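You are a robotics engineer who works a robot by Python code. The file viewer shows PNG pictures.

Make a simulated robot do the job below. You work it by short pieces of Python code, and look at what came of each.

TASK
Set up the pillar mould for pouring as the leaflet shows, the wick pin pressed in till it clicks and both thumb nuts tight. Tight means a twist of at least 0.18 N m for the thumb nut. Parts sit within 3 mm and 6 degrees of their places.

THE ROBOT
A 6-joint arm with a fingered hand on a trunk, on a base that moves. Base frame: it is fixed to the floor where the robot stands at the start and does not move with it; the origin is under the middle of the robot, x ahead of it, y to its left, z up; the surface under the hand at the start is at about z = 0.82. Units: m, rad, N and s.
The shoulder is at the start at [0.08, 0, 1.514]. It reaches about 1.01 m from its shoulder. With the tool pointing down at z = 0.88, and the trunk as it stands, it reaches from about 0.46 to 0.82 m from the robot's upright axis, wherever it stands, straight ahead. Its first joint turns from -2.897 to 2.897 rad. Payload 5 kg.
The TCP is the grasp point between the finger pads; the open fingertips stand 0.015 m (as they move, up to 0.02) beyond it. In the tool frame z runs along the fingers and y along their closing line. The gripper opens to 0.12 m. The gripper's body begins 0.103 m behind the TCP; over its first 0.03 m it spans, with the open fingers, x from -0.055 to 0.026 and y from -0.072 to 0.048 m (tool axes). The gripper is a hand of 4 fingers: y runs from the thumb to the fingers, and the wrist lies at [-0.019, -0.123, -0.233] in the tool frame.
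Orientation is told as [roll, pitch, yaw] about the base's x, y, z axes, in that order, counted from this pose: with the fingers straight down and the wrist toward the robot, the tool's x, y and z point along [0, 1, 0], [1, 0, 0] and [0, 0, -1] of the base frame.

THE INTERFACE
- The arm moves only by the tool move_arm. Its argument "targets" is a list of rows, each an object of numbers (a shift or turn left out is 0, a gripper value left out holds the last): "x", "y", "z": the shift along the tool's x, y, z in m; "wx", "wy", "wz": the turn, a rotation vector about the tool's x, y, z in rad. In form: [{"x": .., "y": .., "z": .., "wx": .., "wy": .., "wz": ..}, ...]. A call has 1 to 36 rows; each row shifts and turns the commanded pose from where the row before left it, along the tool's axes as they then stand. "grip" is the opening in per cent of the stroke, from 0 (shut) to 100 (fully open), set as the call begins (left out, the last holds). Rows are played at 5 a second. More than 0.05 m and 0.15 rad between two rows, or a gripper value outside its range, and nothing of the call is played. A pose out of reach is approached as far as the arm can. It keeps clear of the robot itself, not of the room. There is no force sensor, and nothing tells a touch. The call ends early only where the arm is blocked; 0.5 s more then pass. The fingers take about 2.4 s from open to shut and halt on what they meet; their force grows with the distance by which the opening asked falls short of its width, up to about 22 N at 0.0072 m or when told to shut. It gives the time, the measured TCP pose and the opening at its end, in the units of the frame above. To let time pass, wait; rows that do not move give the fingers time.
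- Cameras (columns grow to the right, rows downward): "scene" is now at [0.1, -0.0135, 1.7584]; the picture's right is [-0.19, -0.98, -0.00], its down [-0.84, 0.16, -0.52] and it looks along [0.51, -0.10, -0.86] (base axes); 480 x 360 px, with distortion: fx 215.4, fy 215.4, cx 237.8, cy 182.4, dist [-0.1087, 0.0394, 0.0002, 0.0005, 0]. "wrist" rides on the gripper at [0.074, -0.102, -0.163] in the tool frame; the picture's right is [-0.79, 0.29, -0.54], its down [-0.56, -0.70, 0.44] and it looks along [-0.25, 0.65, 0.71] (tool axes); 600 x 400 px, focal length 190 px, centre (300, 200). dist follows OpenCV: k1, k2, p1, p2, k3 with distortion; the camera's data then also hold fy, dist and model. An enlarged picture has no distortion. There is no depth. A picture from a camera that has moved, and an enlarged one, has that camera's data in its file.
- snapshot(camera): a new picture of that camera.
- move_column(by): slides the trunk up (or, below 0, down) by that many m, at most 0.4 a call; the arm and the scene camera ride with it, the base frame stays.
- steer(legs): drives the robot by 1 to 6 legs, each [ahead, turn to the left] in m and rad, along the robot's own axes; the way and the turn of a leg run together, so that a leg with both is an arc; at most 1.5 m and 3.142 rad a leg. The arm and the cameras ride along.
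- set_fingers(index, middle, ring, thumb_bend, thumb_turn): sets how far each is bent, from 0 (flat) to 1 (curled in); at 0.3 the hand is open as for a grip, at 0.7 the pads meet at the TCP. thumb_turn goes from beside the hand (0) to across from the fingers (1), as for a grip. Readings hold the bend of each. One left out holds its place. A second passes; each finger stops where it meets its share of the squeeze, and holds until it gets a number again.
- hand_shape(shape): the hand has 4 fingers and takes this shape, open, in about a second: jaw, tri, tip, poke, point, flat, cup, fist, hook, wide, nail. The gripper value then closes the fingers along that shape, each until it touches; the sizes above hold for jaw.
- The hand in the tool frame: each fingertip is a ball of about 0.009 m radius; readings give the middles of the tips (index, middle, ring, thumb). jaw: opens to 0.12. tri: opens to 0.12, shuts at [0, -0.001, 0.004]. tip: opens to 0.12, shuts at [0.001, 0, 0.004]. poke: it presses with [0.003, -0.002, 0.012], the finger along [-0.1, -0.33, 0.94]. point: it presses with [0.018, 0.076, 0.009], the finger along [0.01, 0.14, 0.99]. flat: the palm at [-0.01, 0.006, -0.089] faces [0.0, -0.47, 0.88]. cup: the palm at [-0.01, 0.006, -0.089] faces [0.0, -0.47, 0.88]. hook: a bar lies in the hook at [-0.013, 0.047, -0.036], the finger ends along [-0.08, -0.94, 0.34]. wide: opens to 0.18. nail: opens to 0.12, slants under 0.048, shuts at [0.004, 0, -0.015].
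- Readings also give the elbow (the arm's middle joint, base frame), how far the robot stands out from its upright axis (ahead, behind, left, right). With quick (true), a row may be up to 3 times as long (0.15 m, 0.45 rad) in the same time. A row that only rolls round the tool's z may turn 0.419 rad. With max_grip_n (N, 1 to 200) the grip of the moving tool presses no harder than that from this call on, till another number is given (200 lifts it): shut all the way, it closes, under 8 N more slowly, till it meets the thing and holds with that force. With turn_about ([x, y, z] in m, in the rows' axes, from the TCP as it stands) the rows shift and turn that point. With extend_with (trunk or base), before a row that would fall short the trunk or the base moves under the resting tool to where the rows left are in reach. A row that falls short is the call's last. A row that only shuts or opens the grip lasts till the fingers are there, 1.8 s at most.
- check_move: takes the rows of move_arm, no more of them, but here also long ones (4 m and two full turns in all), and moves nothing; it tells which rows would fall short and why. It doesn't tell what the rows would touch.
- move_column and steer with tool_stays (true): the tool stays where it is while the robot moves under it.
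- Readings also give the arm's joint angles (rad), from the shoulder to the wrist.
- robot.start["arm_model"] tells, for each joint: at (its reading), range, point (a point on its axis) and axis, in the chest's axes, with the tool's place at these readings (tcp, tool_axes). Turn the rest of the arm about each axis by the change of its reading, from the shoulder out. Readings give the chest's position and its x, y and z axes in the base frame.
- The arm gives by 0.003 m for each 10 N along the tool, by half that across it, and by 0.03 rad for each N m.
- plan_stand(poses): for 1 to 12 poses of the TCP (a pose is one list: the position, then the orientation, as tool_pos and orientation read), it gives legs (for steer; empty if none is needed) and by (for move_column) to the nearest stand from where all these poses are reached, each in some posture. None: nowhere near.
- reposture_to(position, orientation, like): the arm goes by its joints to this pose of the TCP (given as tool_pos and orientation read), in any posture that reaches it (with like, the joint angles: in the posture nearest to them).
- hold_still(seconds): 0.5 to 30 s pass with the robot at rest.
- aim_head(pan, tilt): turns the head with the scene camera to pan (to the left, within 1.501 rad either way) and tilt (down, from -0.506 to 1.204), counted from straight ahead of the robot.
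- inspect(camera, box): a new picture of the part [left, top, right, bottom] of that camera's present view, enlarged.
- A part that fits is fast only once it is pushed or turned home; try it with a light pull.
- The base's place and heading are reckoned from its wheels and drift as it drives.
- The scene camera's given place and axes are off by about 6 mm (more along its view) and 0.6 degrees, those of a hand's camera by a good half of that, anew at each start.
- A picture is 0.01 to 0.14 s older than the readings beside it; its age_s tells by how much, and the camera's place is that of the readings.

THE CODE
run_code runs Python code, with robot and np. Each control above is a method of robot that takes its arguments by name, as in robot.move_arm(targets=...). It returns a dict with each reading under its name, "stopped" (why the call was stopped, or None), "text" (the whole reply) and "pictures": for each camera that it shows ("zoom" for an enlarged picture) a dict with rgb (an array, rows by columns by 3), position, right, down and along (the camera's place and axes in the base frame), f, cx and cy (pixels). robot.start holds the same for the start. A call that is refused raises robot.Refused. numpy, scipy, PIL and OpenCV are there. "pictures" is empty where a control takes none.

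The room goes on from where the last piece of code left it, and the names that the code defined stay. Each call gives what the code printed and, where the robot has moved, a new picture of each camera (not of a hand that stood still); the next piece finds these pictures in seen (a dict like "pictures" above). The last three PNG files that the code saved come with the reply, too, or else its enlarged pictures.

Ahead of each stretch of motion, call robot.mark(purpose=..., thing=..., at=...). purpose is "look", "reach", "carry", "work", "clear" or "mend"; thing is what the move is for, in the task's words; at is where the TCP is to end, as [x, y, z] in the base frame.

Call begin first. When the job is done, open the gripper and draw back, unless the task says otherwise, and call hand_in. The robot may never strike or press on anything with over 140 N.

Request:
begin()

```text
The code runs in /workdir/runs/start0.
t: 0.0
tool_pos: [0.4006, -0.4801, 1.0988]
orientation: [0.003, -0.001, -0.001]
width: 0.1197
shape: jaw
bend: [0.3, 0.3, 0.3, 0.3, 0.97]
fingertips: [[0.0084, 0.0679, 0.0035], [-0.0138, 0.0688, 0.0046], [-0.0358, 0.0688, 0.0005], [0.0001, -0.0689, 0.002]]
joint angles: [1.196, 0.506, 0.0, 1.649, 0.618, -1.831, -0.932]
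elbow: [0.1642, -0.2167, 1.1763]
trunk travel left (down, up): [-0.794, 0.046]
robot x, y, heading: [-0.0024, -0.0015, 0.003]
stands out: [0.492, 0.296, 0.338, 0.553]
chest position: [0.0004, 0.0002, 1.5136]
chest axes: [[1.0, 0.0, -0.0001], [0.0, 1.0, 0.0002], [0.0001, -0.0002, 1.0]]
head pan, tilt: [-0.187, 1.026]
at 0 s; pictures: scene, wrist
```

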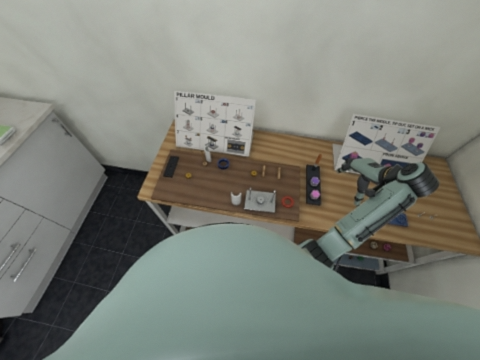

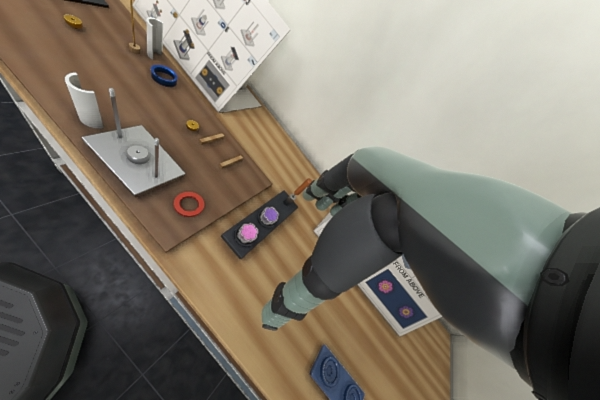

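```python
from PIL import Image
import os
print(os.getcwd())
def save(p,name,scale=1):
    im=Image.fromarray(np.asarray(p['rgb']).astype(np.uint8))
    if scale!=1: im=im.resize((int(im.width*scale),int(im.height*scale)),Image.LANCZOS)
    im.save(name)
r=robot.inspect(camera='scene',box=[170,85,260,160])
z=r['pictures']['zoom']; print(z['rgb'].shape, {k:v for k,v in z.items() if k!='rgb'})
save(z,'leaf.png')
r=robot.inspect(camera='scene',box=[155,140,235,200]); save(r['pictures']['zoom'],'p1.png')
r=robot.inspect(camera='scene',box=[222,155,302,215]); save(r['pictures']['zoom'],'p2.png')
print(robot.start['arm_model'])
print(robot.start.keys())
```

```text
/workdir/runs/start0
(358, 480, 3) {'position': array([ 0.1   , -0.0135,  1.7584]), 'right': array([-1.854e-01, -9.827e-01, -2.000e-04]), 'down': array([-0.8404,  0.1586, -0.5182]), 'along': array([ 0.5092, -0.0959, -0.8553]), 'f': 987.9, 'cx': 348.7, 'cy': 461.4, 'age_s': 0.033}
{'at': [1.19503, 0.50615, 0.0, 1.65021, 0.61785, -1.8312, -0.93131], 'range': [[-2.86234, 2.86234], [-1.15192, 2.16421], [0.0, 0.0], [0.03491, 2.56563], [-2.86234, 2.86234], [-2.00713, 2.00713], [-3.00197, 3.00197]], 'point': [[0.0799, 0.0003, 0.1051], [0.0799, 0.0003, 0.0001], [0.1016, -0.0548, -0.1067], [0.1648, -0.2149, -0.3372], [0.2059, -0.3191, -0.3093], [0.2766, -0.4983, -0.1815], [0.3187, -0.4983, -0.2374]], 'axis': [[0.0001, -0.0002, -1.0], [-0.9302, -0.3669, 0.0], [0.0, 0.0, 0.0], [-0.9302, -0.3669, 0.0], [0.3058, -0.7752, 0.5528], [-0.6408, -0.597, -0.4827], [0.6018, -0.0001, -0.7987]], 'slides': [False, False, False, False, False, False, False], 'tcp': [0.3995, -0.4789, -0.4145], 'tool_axes': [[-0.0002, 1.0, -0.0003], [1.0, 0.0002, -0.0001], [-0.0001, -0.0003, -1.0]]}
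dict_keys(['stopped', 'text', 't', 'tool_pos', 'orientation', 'width', 'shape', 'bend', 'fingertips', 'joint angles', 'elbow', 'trunk travel left (down, up)', 'robot x, y, heading', 'stands out', 'chest position', 'chest axes', 'head pan, tilt', 'pictures', 'arm_model'])
at 0 s; pictures: leaf.png, p1.png, p2.png
```

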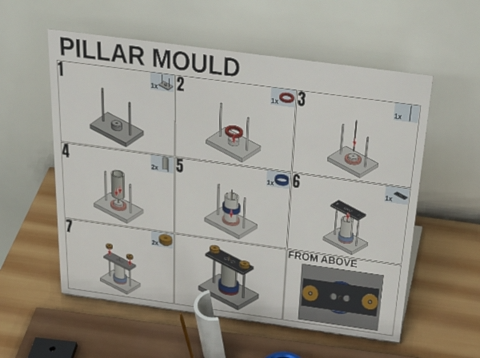

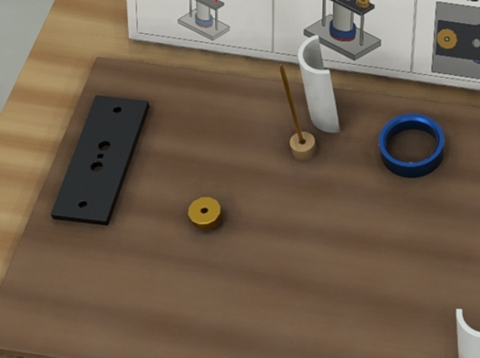

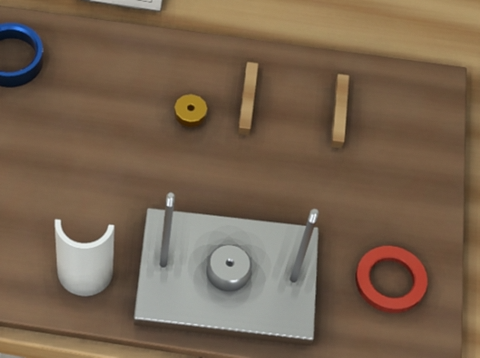

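```python
def zoom(cam,box,name,scale=2):
    r=robot.inspect(camera=cam,box=box); z=r['pictures']['zoom']; save(z,name,scale); return z
z=zoom('scene',[173,94,216,128],'a.png')
z=zoom('scene',[212,98,255,132],'b.png')
z=zoom('scene',[173,120,216,154],'c.png')
```

```text
at 0 s; pictures: a.png, b.png, c.png
```

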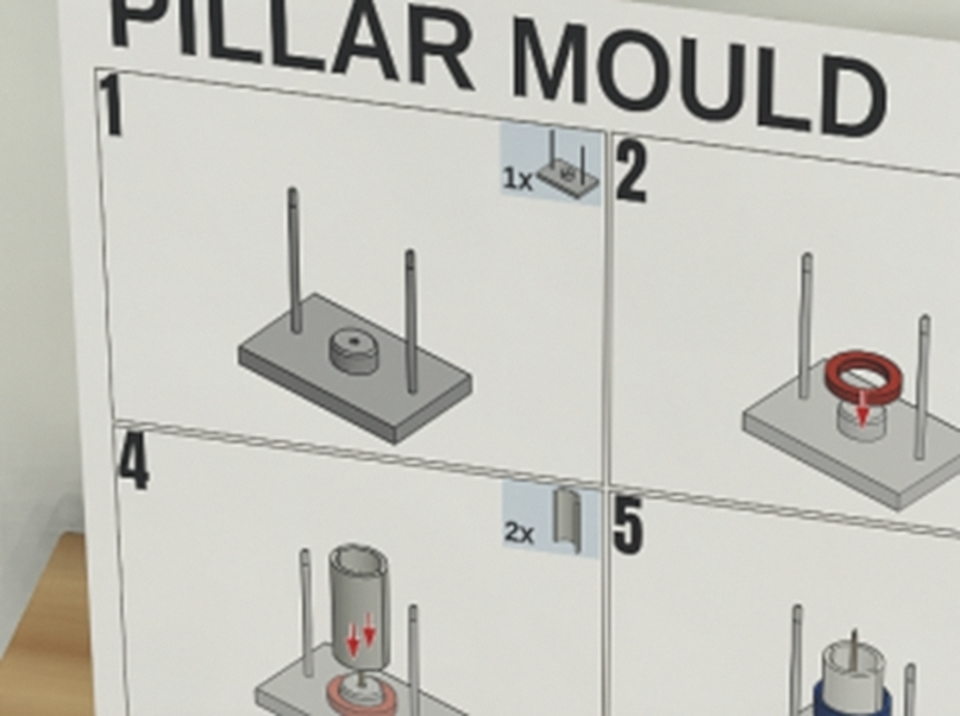

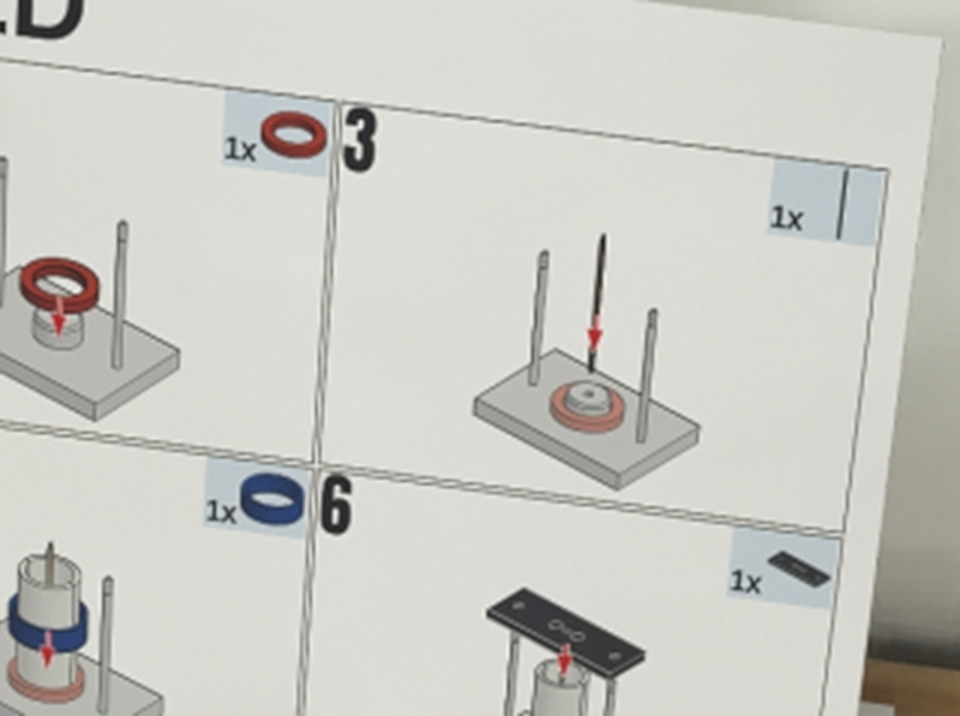

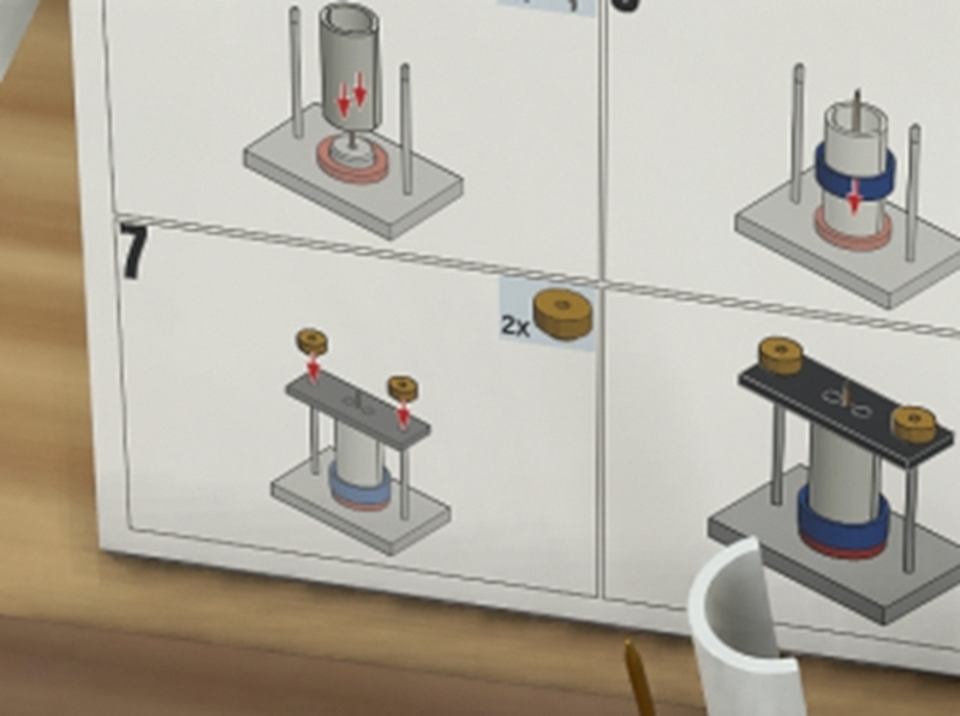

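```python
z=zoom('scene',[202,120,255,160],'a.png')
z=zoom('wrist',[50,60,230,230],'b.png')
z=zoom('wrist',[100,0,300,130],'c.png')
```

```text
at 0 s; pictures: a.png, b.png, c.png
```

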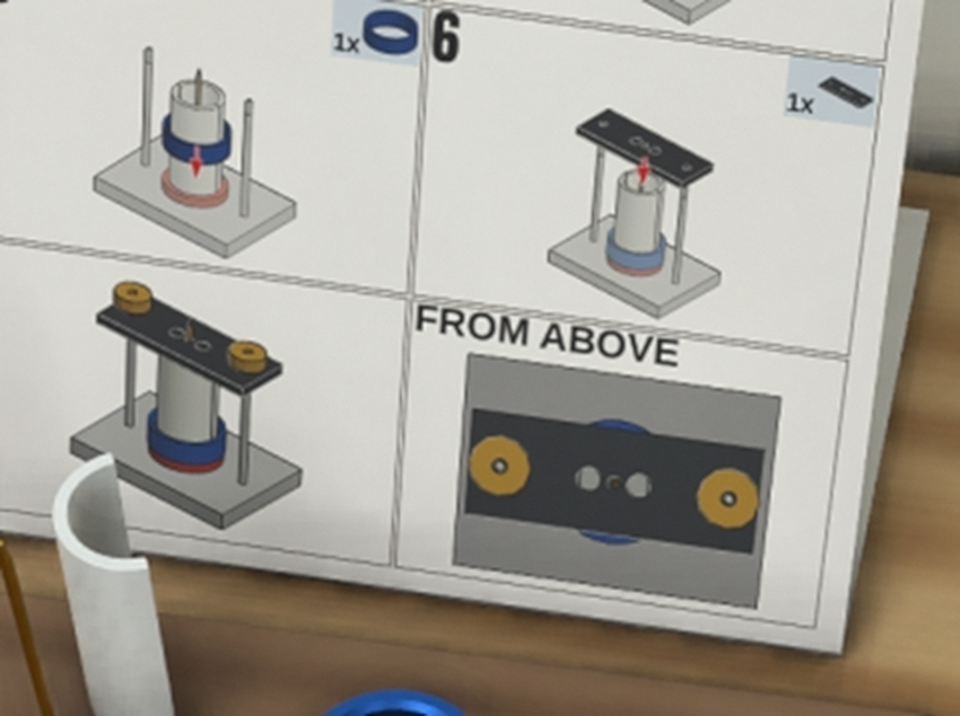

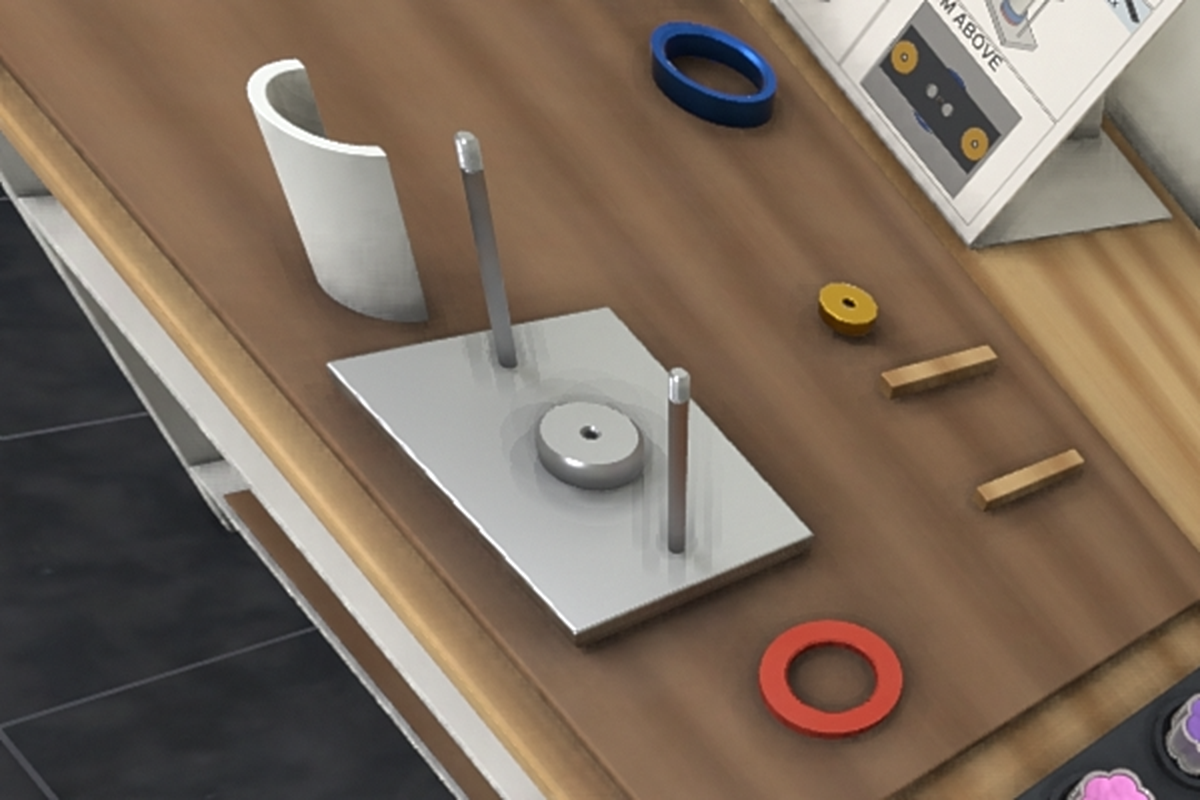

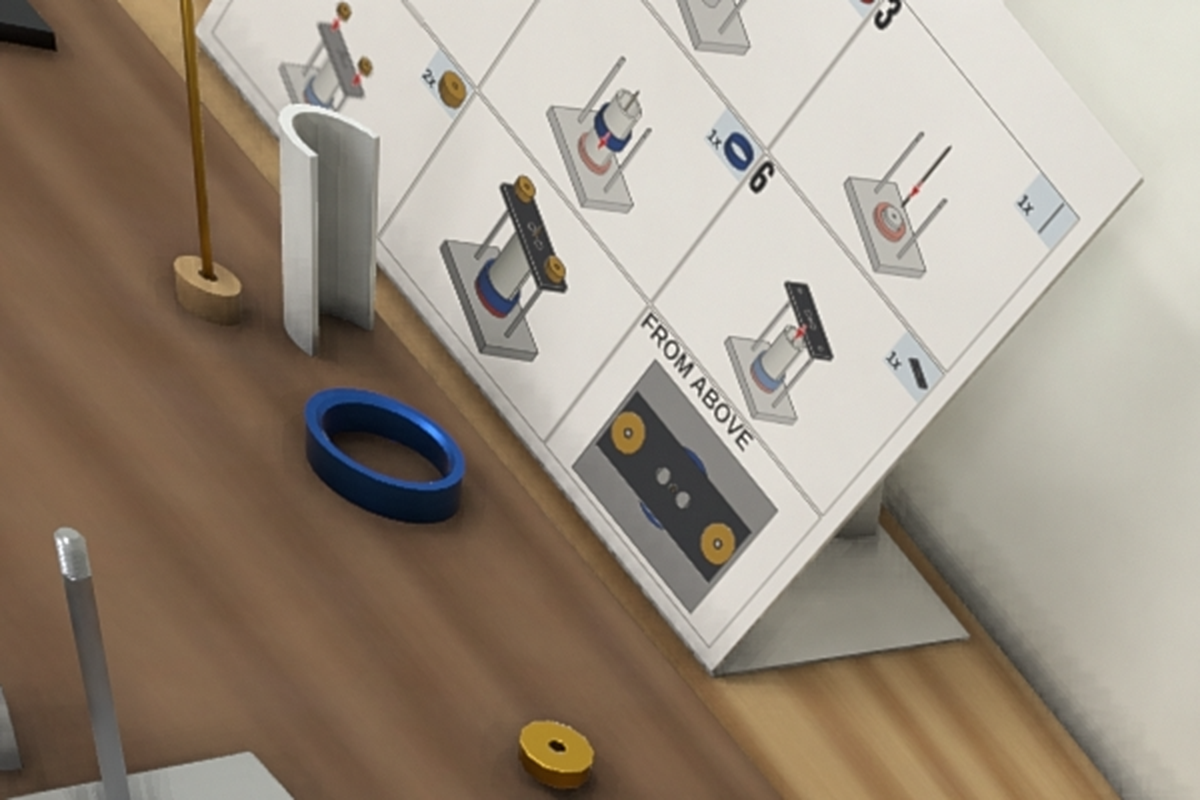

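```python
import cv2
from PIL import ImageDraw
from scipy.spatial.transform import Rotation as Rot
from scipy.optimize import least_squares
np.set_printoptions(precision=4,suppress=True,linewidth=150)
def ray(p,u,v):
    d=np.array(p['along'])+np.array(p['right'])*(u-p['cx'])/p['f']+np.array(p['down'])*(v-p['cy'])/p['f']
    return np.array(p['position'],float),d/np.linalg.norm(d)
def onz(p,u,v,z):
    o,d=ray(p,u,v); return o+d*(z-o[2])/d[2]
def proj(p,X):
    X=np.asarray(X,float)-np.array(p['position'])
    a=X@np.array(p['along'])
    return np.stack([p['cx']+p['f']*(X@np.array(p['right']))/a,p['cy']+p['f']*(X@np.array(p['down']))/a],-1)
def tri(obs):
    A=np.zeros((3,3));b=np.zeros(3);rs=[]
    for p,u,v in obs:
        o,d=ray(p,u,v);M=np.eye(3)-np.outer(d,d);A+=M;b+=M@o;rs.append((M,o))
    X=np.linalg.solve(A,b)
    return X,[round(float(np.linalg.norm(M@(X-o))),4) for M,o in rs]
def Z(cam,box):
    return robot.inspect(camera=cam,box=[float(b) for b in box])['pictures']['zoom']
def show(p,name,scale=2,grid=50,pts=None,lines=None,gain=1.0):
    a=np.clip(np.asarray(p['rgb']).astype(float)*gain,0,255).astype(np.uint8)
    im=Image.fromarray(a); im=im.resize((int(im.width*scale),int(im.height*scale)),Image.BICUBIC)
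    d=ImageDraw.Draw(im)
    T=lambda u,v:((u+.5)*scale-.5,(v+.5)*scale-.5)
    if grid:
        for u in range(0,a.shape[1],grid):
            d.line([T(u,0),T(u,4)],fill=(255,255,0)); d.text(T(u+1,4),str(u),fill=(255,255,0))
        for v in range(0,a.shape[0],grid):
            d.line([T(0,v),T(4,v)],fill=(255,255,0)); d.text(T(5,v),str(v),fill=(255,255,0))
    if pts is not None:
        for u,v in pts:
            x,y=T(u,v); d.line([(x-4,y),(x+4,y)],fill=(0,255,0)); d.line([(x,y-4),(x,y+4)],fill=(0,255,0))
    if lines is not None:
        for L in lines:
            d.line([T(u,v) for u,v in L],fill=(0,255,255))
    im.save(name)
S0={};W0={}
S0['base']=Z('scene',[225,175,300,220]); W0['base']=Z('wrist',[60,65,215,225])
for k in (S0['base'],W0['base']): print(k['rgb'].shape,{a:b for a,b in k.items() if a!='rgb'})
show(S0['base'],'a.png');show(W0['base'],'b.png')
print({a:b for a,b in robot.start['pictures']['wrist'].items() if a!='rgb'})
print({a:b for a,b in robot.start['pictures']['scene'].items() if a!='rgb'})
```

```text
(358, 480, 3) {'position': array([ 0.1   , -0.0135,  1.7584]), 'right': array([-0.1854, -0.9827, -0.0002]), 'down': array([-0.8404,  0.1586, -0.5182]), 'along': array([ 0.5092, -0.0959, -0.8553]), 'f': 1364.8, 'cx': 81.2, 'cy': 82.1, 'age_s': 0.033}
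(400, 600, 3) {'position': array([ 0.2985, -0.4061,  1.2628]), 'right': array([ 0.2894, -0.7885,  0.5427]), 'down': array([-0.7005, -0.5609, -0.4413]), 'along': array([ 0.6524, -0.2524, -0.7146]), 'f': 475.9, 'cx': 706.2, 'cy': 337.5, 'age_s': 0.049}
{'position': array([ 0.2985, -0.4061,  1.2628]), 'right': array([ 0.2894, -0.7885,  0.5427]), 'down': array([-0.7005, -0.5609, -0.4413]), 'along': array([ 0.6524, -0.2524, -0.7146]), 'f': 190.4, 'cx': 300.0, 'cy': 200.0, 'age_s': 0.049}
{'position': array([ 0.1   , -0.0135,  1.7584]), 'right': array([-0.1854, -0.9827, -0.0002]), 'down': array([-0.8404,  0.1586, -0.5182]), 'along': array([ 0.5092, -0.0959, -0.8553]), 'f': 215.4, 'cx': 237.8, 'cy': 182.4, 'fy': 215.4, 'dist': array([-0.1087,  0.0394,  0.0002,  0.0005,  0.    ]), 'model': 'radial', 'age_s': 0.033}
at 0 s; pictures: a.png, b.png
```

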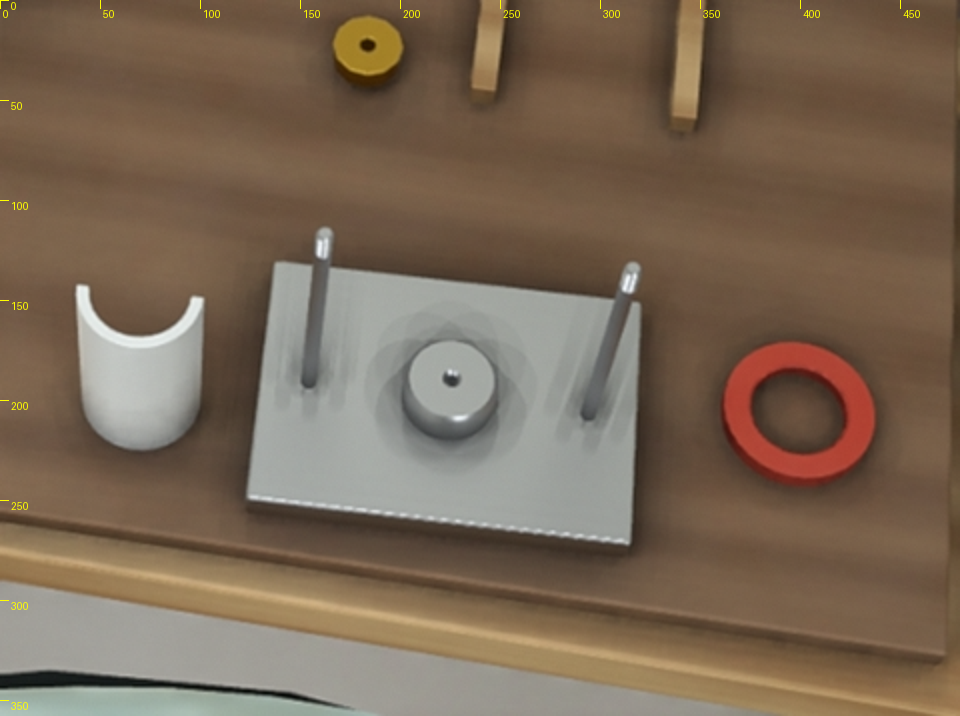

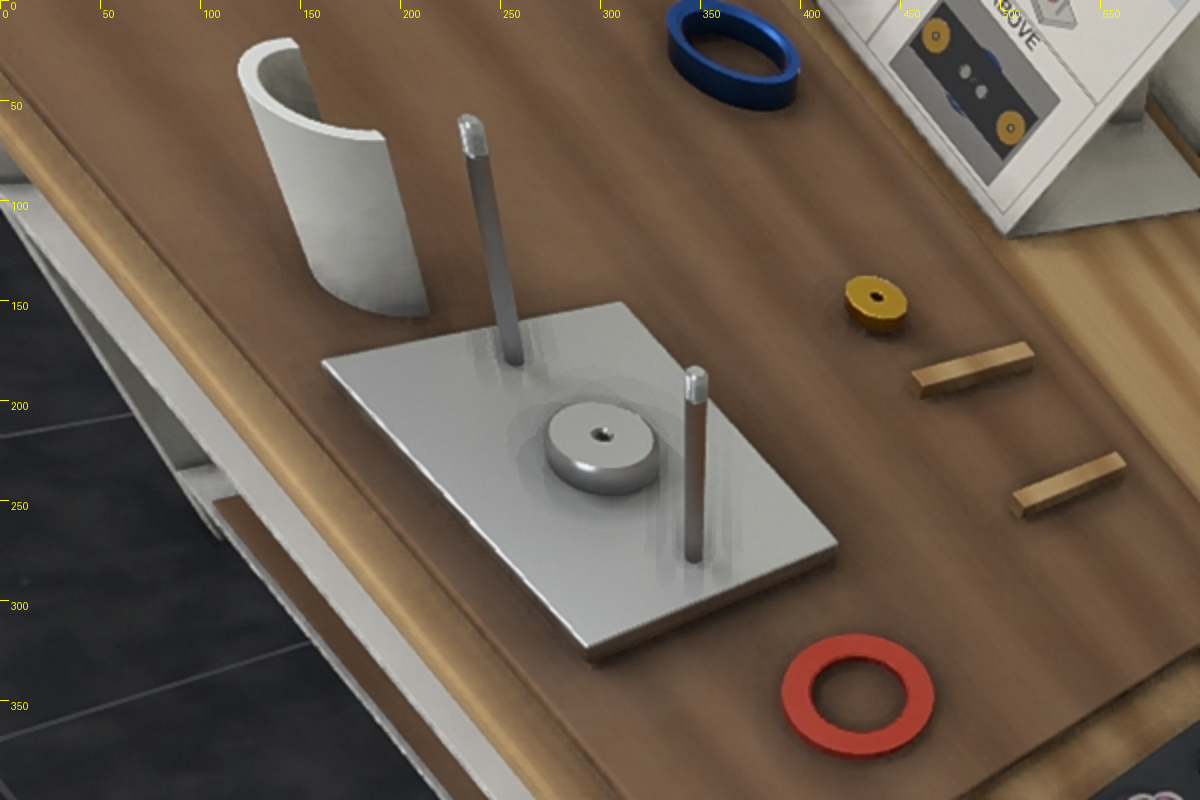

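```python
def D(x,y,s=2): return ((x+.5)/s-.5,(y+.5)/s-.5)
m={'hole':((452,378),(602,434)),'cNL':((247,497),(322,362)),'cFL':((276,262),(621,302)),'cFR':((640,303),(837,542)),'cNR':((631,542),(589,648)),
'postLtop':((325,233),(470,120)),'postRtop':((632,268),(696,372)),'postLbot':((308,382),(514,360)),'postRbot':((588,414),(694,556)),'nut':((368,45),(876,297)),'gask':((799,410),(858,692)),
'shellR':((198,297),(381,135)),'shellL':((82,286),(294,42))}
for k,(a,b) in m.items():
    print(k,*tri([(S0['base'],*D(*a)),(W0['base'],*D(*b))]))
S0['left']=Z('scene',[160,140,235,190]); W0['left']=Z('wrist',[50,0,190,95])
show(S0['left'],'a.png');show(W0['left'],'b.png')
```

```text
hole [ 0.5168 -0.1989  0.8707] [0.003, 0.003]
cNL [ 0.4913 -0.1185  0.8542] [0.0033, 0.0033]
cFL [ 0.5852 -0.1484  0.8533] [0.003, 0.003]
cFR [ 0.5426 -0.2793  0.8529] [0.0031, 0.0031]
cNR [ 0.449  -0.2499  0.8542] [0.0031, 0.0031]
postLtop [ 0.5327 -0.15    0.9659] [0.0025, 0.0025]
postRtop [ 0.5016 -0.2476  0.964 ] [0.0026, 0.0026]
postLbot [ 0.5326 -0.1496  0.8549] [0.0029, 0.0029]
postRbot [ 0.501  -0.2478  0.8544] [0.0029, 0.0029]
nut [ 0.6754 -0.2044  0.8524] [0.0032, 0.0032]
gask [ 0.491  -0.3269  0.8469] [0.0033, 0.0033]
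shellR [ 0.539  -0.1086  0.9236] [0.0026, 0.0026]
shellL [ 0.5508 -0.0698  0.9238] [0.0025, 0.0025]
at 0 s; pictures: a.png, b.png
```

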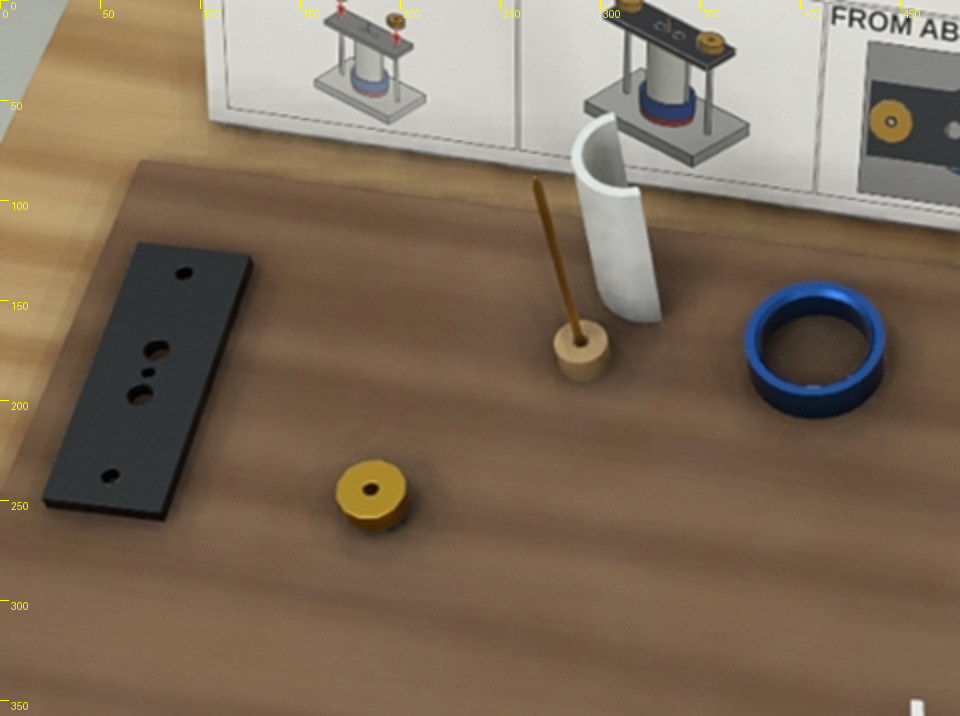

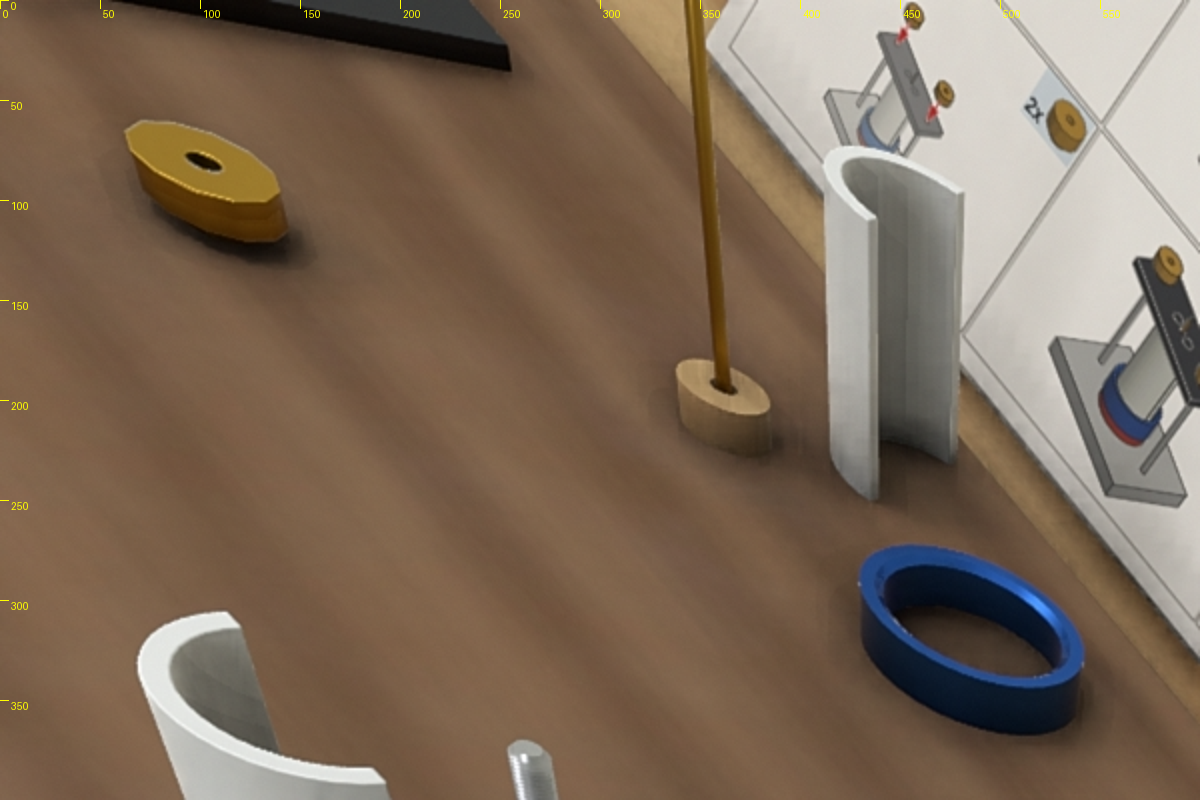

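```python
m={'nutL':((371,489),(203,161)),'holder':((581,341),(723,386)),'sh2near':((636,191),(873,219)),'sh2far':((613,117),(960,193)),'sh2nearbot':((660,320),(877,499)),
'collar':((815,340),(968,617)),'plateFR':((252,256),(510,46)),'plateFRb':((253,266),(511,70))}
for k,(a,b) in m.items():
    print(k,*tri([(S0['left'],*D(*a)),(W0['left'],*D(*b))]))
p=S0['left']
for k,a in {'pFL':(138,242),'pFR':(252,256),'pNR':(164,513),'pNL':(43,498),'h1':(184,272),'h2':(110,476),'hc':(148,373)}.items(): print(k,onz(p,*D(*a),0.845))
print(onz(p,*D(536,178),0.95))
print(robot.start['text'])
S0['all']=Z('scene',[130,80,340,240]); show(S0['all'],'a.png')
```

```text
nutL [0.7223 0.1225 0.8559] [0.003, 0.003]
holder [0.781  0.0329 0.8536] [0.0031, 0.0031]
sh2near [0.799  0.0002 0.9224] [0.0023, 0.0023]
sh2far [0.8385 0.0049 0.9225] [0.0024, 0.0024]
sh2nearbot [ 0.7982 -0.0005  0.8389] [0.002, 0.002]
collar [ 0.7605 -0.0616  0.857 ] [0.0036, 0.0036]
plateFR [0.8558 0.1653 0.8485] [0.0025, 0.0025]
plateFRb [0.8564 0.1666 0.841 ] [0.0027, 0.0027]
pFL [0.8785 0.213  0.845 ]
pFR [0.8619 0.1654 0.845 ]
pNR [0.7373 0.206  0.845 ]
pNL [0.7535 0.2537 0.845 ]
h1 [0.8586 0.1942 0.845 ]
h2 [0.7593 0.227  0.845 ]
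hc [0.8082 0.2105 0.845 ]
[0.7922 0.0359 0.95  ]
t: 0.0
tool_pos: [0.4006, -0.4801, 1.0988]
orientation: [0.003, -0.001, -0.001]
width: 0.1197
shape: jaw
bend: [0.3, 0.3, 0.3, 0.3, 0.97]
fingertips: [[0.0084, 0.0679, 0.0035], [-0.0138, 0.0688, 0.0046], [-0.0358, 0.0688, 0.0005], [0.0001, -0.0689, 0.002]]
joint angles: [1.196, 0.506, 0.0, 1.649, 0.618, -1.831, -0.932]
elbow: [0.1642, -0.2167, 1.1763]
trunk travel left (down, up): [-0.794, 0.046]
robot x, y, heading: [-0.0024, -0.0015, 0.003]
stands out: [0.492, 0.296, 0.338, 0.553]
chest position: [0.0004, 0.0002, 1.5136]
chest axes: [[1.0, 0.0, -0.0001], [0.0, 1.0, 0.0002], [0.0001, -0.0002, 1.0]]
head pan, tilt: [-0.187, 1.026]
at 0 s; pictures: a.png
```

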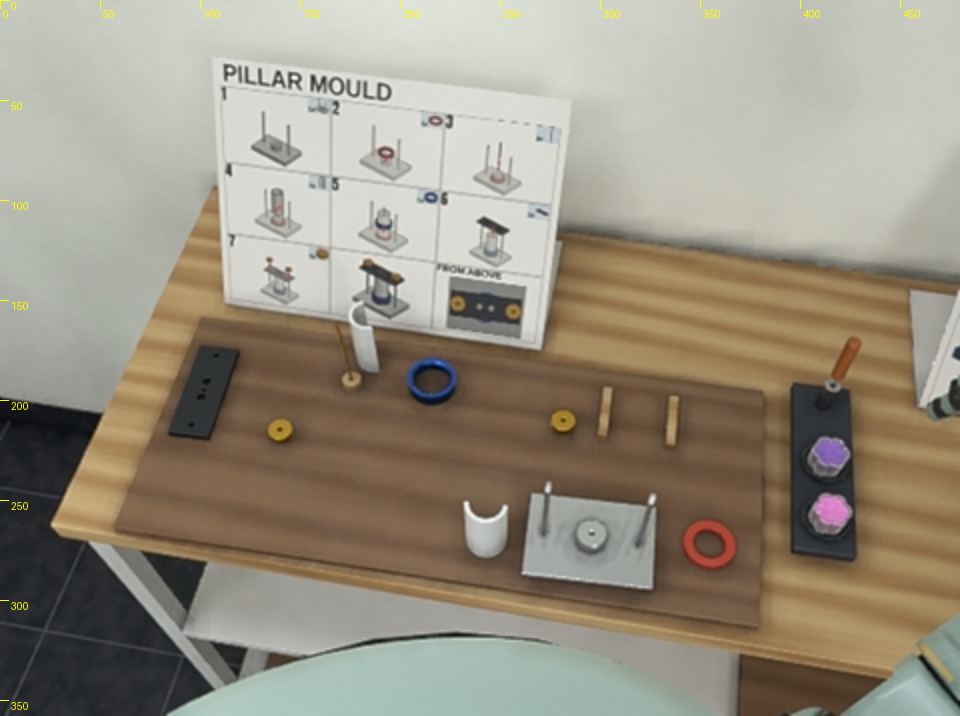

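```python
S0['hand']=Z('scene',[325,140,405,215]); show(S0['hand'],'a.png',gain=1.3)
W0['hand']=Z('wrist',[230,130,470,350]); show(W0['hand'],'b.png',gain=1.3)
S0['leaf4']=Z('scene',[178,112,200,128]); show(S0['leaf4'],'c.png')
AM=robot.start['arm_model']
R0=np.array([[0,1,0],[1,0,0],[0,0,-1.]]).T
def Rori(o): return Rot.from_euler('xyz',o).as_matrix()@R0
def ori(R): return Rot.from_matrix(R@R0.T).as_euler('xyz')
def FK(q,chest=np.array([0,0,1.5136])):
    R=np.eye(3);t=np.zeros(3);pts=[]
    for i in range(7):
        pts.append(R@np.array(AM['point'][i])+t+chest)
        if i==2: continue
        a=np.array(AM['axis'][i]);a=a/np.linalg.norm(a);p=np.array(AM['point'][i])
        Ri=Rot.from_rotvec(a*(q[i]-AM['at'][i])).as_matrix()
        t=t+R@(p-Ri@p);R=R@Ri
    return R@np.array(AM['tcp'])+t+chest,R@np.array(AM['tool_axes']).T,pts
lo=np.array([r[0] for r in AM['range']]);hi=np.array([r[1] for r in AM['range']]);ix=[0,1,3,4,5,6]
def IK(p,R,q0,cz=1.5136):
    ch=np.array([0,0,cz])
    def f(x):
        q=np.zeros(7);q[ix]=x;P,Q,_=FK(q,ch)
        return np.r_[P-p,0.3*Rot.from_matrix(Q@R.T).as_rotvec()]
    s=least_squares(f,np.clip(np.array(q0)[ix],lo[ix]+1e-3,hi[ix]-1e-3),bounds=(lo[ix],hi[ix]))
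    q=np.zeros(7);q[ix]=s.x
    return q,np.linalg.norm(s.fun)
q0=np.array(robot.start['joint angles'])
print(FK(q0)[:2])
for cz in (1.5136,1.40,1.33):
  print('chest',cz)
  for nm,p,ys in [('base',(0.517,-0.199,0.86),(-110,-80,-50,-18,20,50,72,110)),('top',(0.517,-0.199,0.97),(-110,-80,-50,-18,20,50,72,110)),('sh2',(0.82,0.01,0.91),(7,)),('plate',(0.81,0.21,0.84),(-108,72)),('pin',(0.78,0.03,0.93),(-18,20))]:
    for y in ys:
        q,e=IK(np.array(p),Rori([0,0,np.radians(y)]),q0,cz)
        print(nm,y,np.round(q,2),round(e,4),'elbow',FK(q,np.array([0,0,cz]))[2][3].round(2))
```

```text
(array([ 0.399 , -0.4791,  1.0986]), array([[ 0.0002,  1.    , -0.0004],
       [ 1.    , -0.0002,  0.0005],
       [ 0.0005, -0.0004, -1.    ]]))
chest 1.5136
base -110 [ 0.17  0.22  0.    1.37 -0.64 -1.7   1.71] 0.0 elbow [ 0.2  -0.02  1.12]
base -80 [ 0.2   0.06  0.    1.58 -0.6  -1.4   1.23] 0.0 elbow [ 0.14 -0.01  1.11]
base -50 [ 0.33 -0.04  0.    1.69 -0.36 -1.1   0.62] 0.0 elbow [ 0.1  -0.01  1.11]
base -18 [ 0.52 -0.05  0.    1.69  0.14 -1.02 -0.24] 0.0 elbow [ 0.1  -0.01  1.11]
base 20 [ 0.67  0.09  0.    1.53  0.56 -1.3  -1.08] 0.0 elbow [ 0.14 -0.05  1.11]
base 50 [ 0.69  0.26  0.    1.31  0.65 -1.57 -1.56] 0.0 elbow [ 0.19 -0.09  1.13]
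base 72 [ 0.66  0.39  0.    1.12  0.61 -1.73 -1.88] 0.0 elbow [ 0.23 -0.12  1.15]
base 110 [ 0.55  0.59  0.    0.78  0.4  -1.88 -2.45] 0.0 elbow [ 0.3  -0.14  1.2 ]
top -110 [ 0.17  0.24  0.    1.67 -0.69 -1.95  1.5 ] 0.0 elbow [ 0.21 -0.02  1.13]
top -80 [ 0.2   0.09  0.    1.86 -0.6  -1.66  1.05] 0.0 elbow [ 0.15 -0.01  1.11]
top -50 [ 0.33 -0.01  0.    1.98 -0.32 -1.41  0.5 ] 0.0 elbow [ 0.11 -0.01  1.11]
top -18 [ 0.52 -0.01  0.    1.98  0.13 -1.34 -0.19] 0.0 elbow [ 0.11 -0.02  1.11]
top 20 [ 0.67  0.12  0.    1.82  0.54 -1.57 -0.91] 0.0 elbow [ 0.15 -0.05  1.11]
top 50 [ 0.69  0.27  0.    1.62  0.67 -1.82 -1.36] 0.0 elbow [ 0.19 -0.09  1.13]
top 72 [ 0.66  0.39  0.    1.45  0.67 -1.99 -1.68] 0.0 elbow [ 0.23 -0.12  1.15]
top 110 [ 0.55  0.71  0.    0.77  0.44 -2.01 -2.37] 0.0543 elbow [ 0.33 -0.15  1.23]
sh2 7 [ 0.04  0.69  0.    0.76  0.13 -0.81 -0.22] 0.0 elbow [ 0.37 -0.01  1.22]
plate -108 [-0.4   0.96  0.    0.21 -0.46 -1.34  2.39] 0.1389 elbow [0.41 0.14 1.31]
plate 72 [-0.14  0.9   0.    0.21  0.74 -0.81 -1.54] 0.0741 elbow [0.42 0.05 1.29]
pin -18 [-0.09  0.53  0.    1.11 -0.27 -1.04  0.47] 0.0 elbow [0.32 0.02 1.18]
pin 20 [ 0.05  0.57  0.    1.04  0.28 -1.01 -0.48] 0.0 elbow [ 0.33 -0.01  1.19]
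chest 1.4
base -110 [ 0.17  0.24  0.    1.68 -0.69 -1.95  1.5 ] 0.0 elbow [ 0.21 -0.02  1.01]
base -80 [ 0.2   0.09  0.    1.87 -0.6  -1.67  1.04] 0.0 elbow [ 0.15 -0.02  1.  ]
base -50 [ 0.33 -0.01  0.    1.99 -0.32 -1.42  0.5 ] 0.0 elbow [ 0.11 -0.01  0.99]
base -18 [ 0.52 -0.01  0.    1.99  0.13 -1.35 -0.19] 0.0 elbow [ 0.11 -0.02  0.99]
base 20 [ 0.67  0.12  0.    1.83  0.54 -1.58 -0.91] 0.0 elbow [ 0.15 -0.05  1.  ]
base 50 [ 0.69  0.28  0.    1.63  0.67 -1.83 -1.36] 0.0 elbow [ 0.19 -0.09  1.02]
base 72 [ 0.66  0.39  0.    1.46  0.67 -2.   -1.68] 0.0 elbow [ 0.23 -0.12  1.04]
base 110 [ 0.55  0.73  0.    0.75  0.44 -2.01 -2.37] 0.0567 elbow [ 0.34 -0.16  1.12]
top -110 [ 0.18  0.26  0.    1.89 -0.77 -2.01  1.31] 0.0461 elbow [ 0.22 -0.03  1.02]
top -80 [ 0.2   0.21  0.    2.07 -0.64 -1.93  0.85] 0.0 elbow [ 0.2  -0.02  1.01]
top -50 [ 0.33  0.12  0.    2.2  -0.32 -1.74  0.39] 0.0 elbow [ 0.16 -0.03  1.  ]
top -18 [ 0.52  0.12  0.    2.2   0.12 -1.68 -0.15] 0.0 elbow [ 0.15 -0.04  1.  ]
top 20 [ 0.67  0.24  0.    2.03  0.56 -1.85 -0.74] 0.0 elbow [ 0.18 -0.08  1.01]
top 50 [ 0.69  0.35  0.    1.82  0.74 -2.01 -1.16] 0.0129 elbow [ 0.22 -0.11  1.03]
top 72 [ 0.65  0.4   0.    1.65  0.77 -2.01 -1.49] 0.0627 elbow [ 0.24 -0.12  1.04]
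top 110 [ 0.55  1.21  0.    0.03  0.4  -1.98 -2.46] 0.0992 elbow [ 0.42 -0.21  1.29]
sh2 7 [ 0.04  0.66  0.    1.14  0.11 -1.16 -0.17] 0.0 elbow [ 0.36 -0.01  1.1 ]
plate -108 [-0.41  1.08  0.    0.21 -0.46 -1.52  2.34] 0.0999 elbow [0.43 0.15 1.24]
plate 72 [-0.13  1.04  0.    0.21  0.68 -0.99 -1.43] 0.0287 elbow [0.45 0.05 1.23]
pin -18 [-0.09  0.56  0.    1.38 -0.24 -1.34  0.38] 0.0 elbow [0.33 0.02 1.08]
pin 20 [ 0.05  0.59  0.    1.33  0.25 -1.32 -0.39] 0.0 elbow [ 0.34 -0.01  1.08]
chest 1.33
base -110 [ 0.17  0.26  0.    1.82 -0.74 -2.01  1.37] 0.025 elbow [ 0.22 -0.02  0.95]
base -80 [ 0.2   0.16  0.    2.01 -0.62 -1.84  0.92] 0.0 elbow [ 0.18 -0.02  0.93]
base -50 [ 0.33  0.06  0.    2.13 -0.32 -1.62  0.43] 0.0 elbow [ 0.14 -0.02  0.93]
base -18 [ 0.52  0.06  0.    2.13  0.12 -1.56 -0.17] 0.0 elbow [ 0.13 -0.03  0.93]
base 20 [ 0.67  0.19  0.    1.97  0.55 -1.75 -0.8 ] 0.0 elbow [ 0.17 -0.07  0.94]
base 50 [ 0.69  0.33  0.    1.76  0.71 -1.97 -1.23] 0.0 elbow [ 0.21 -0.11  0.96]
base 72 [ 0.65  0.4   0.    1.58  0.73 -2.01 -1.56] 0.0398 elbow [ 0.23 -0.12  0.97]
base 110 [ 0.55  1.06  0.    0.24  0.41 -2.01 -2.44] 0.0903 elbow [ 0.4  -0.2   1.17]
top -110 [ 0.17  0.29  0.    2.   -0.85 -2.01  1.19] 0.0809 elbow [ 0.23 -0.03  0.95]
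top -80 [ 0.2   0.28  0.    2.17 -0.69 -2.01  0.74] 0.0209 elbow [ 0.23 -0.03  0.95]
top -50 [ 0.33  0.25  0.    2.29 -0.34 -1.94  0.32] 0.0 elbow [ 0.21 -0.04  0.95]
top -18 [ 0.52  0.25  0.    2.29  0.13 -1.9  -0.12] 0.0 elbow [ 0.2  -0.07  0.94]
top 20 [ 0.67  0.35  0.    2.12  0.6  -2.01 -0.63] 0.0015 elbow [ 0.22 -0.11  0.96]
top 50 [ 0.69  0.39  0.    1.91  0.81 -2.01 -1.05] 0.0501 elbow [ 0.23 -0.12  0.97]
top 72 [ 0.66  0.43  0.    1.76  0.86 -2.01 -1.37] 0.0994 elbow [ 0.24 -0.12  0.98]
top 110 [ 0.54  1.3   0.    0.03  0.42 -2.01 -2.4 ] 0.1192 elbow [ 0.43 -0.21  1.26]
sh2 7 [ 0.04  0.7   0.    1.27  0.1  -1.34 -0.15] 0.0 elbow [ 0.37 -0.01  1.04]
plate -108 [-0.42  1.17  0.    0.21 -0.47 -1.63  2.3 ] 0.0816 elbow [0.44 0.16 1.21]
plate 72 [-0.12  1.13  0.    0.21  0.65 -1.11 -1.36] 0.0075 elbow [0.46 0.05 1.19]
pin -18 [-0.09  0.62  0.    1.49 -0.24 -1.51  0.34] 0.0 elbow [0.35 0.02 1.02]
pin 20 [ 0.05  0.65  0.    1.44  0.24 -1.48 -0.35] 0.0 elbow [ 0.36 -0.01  1.03]
at 0 s; pictures: a.png, b.png, c.png
```

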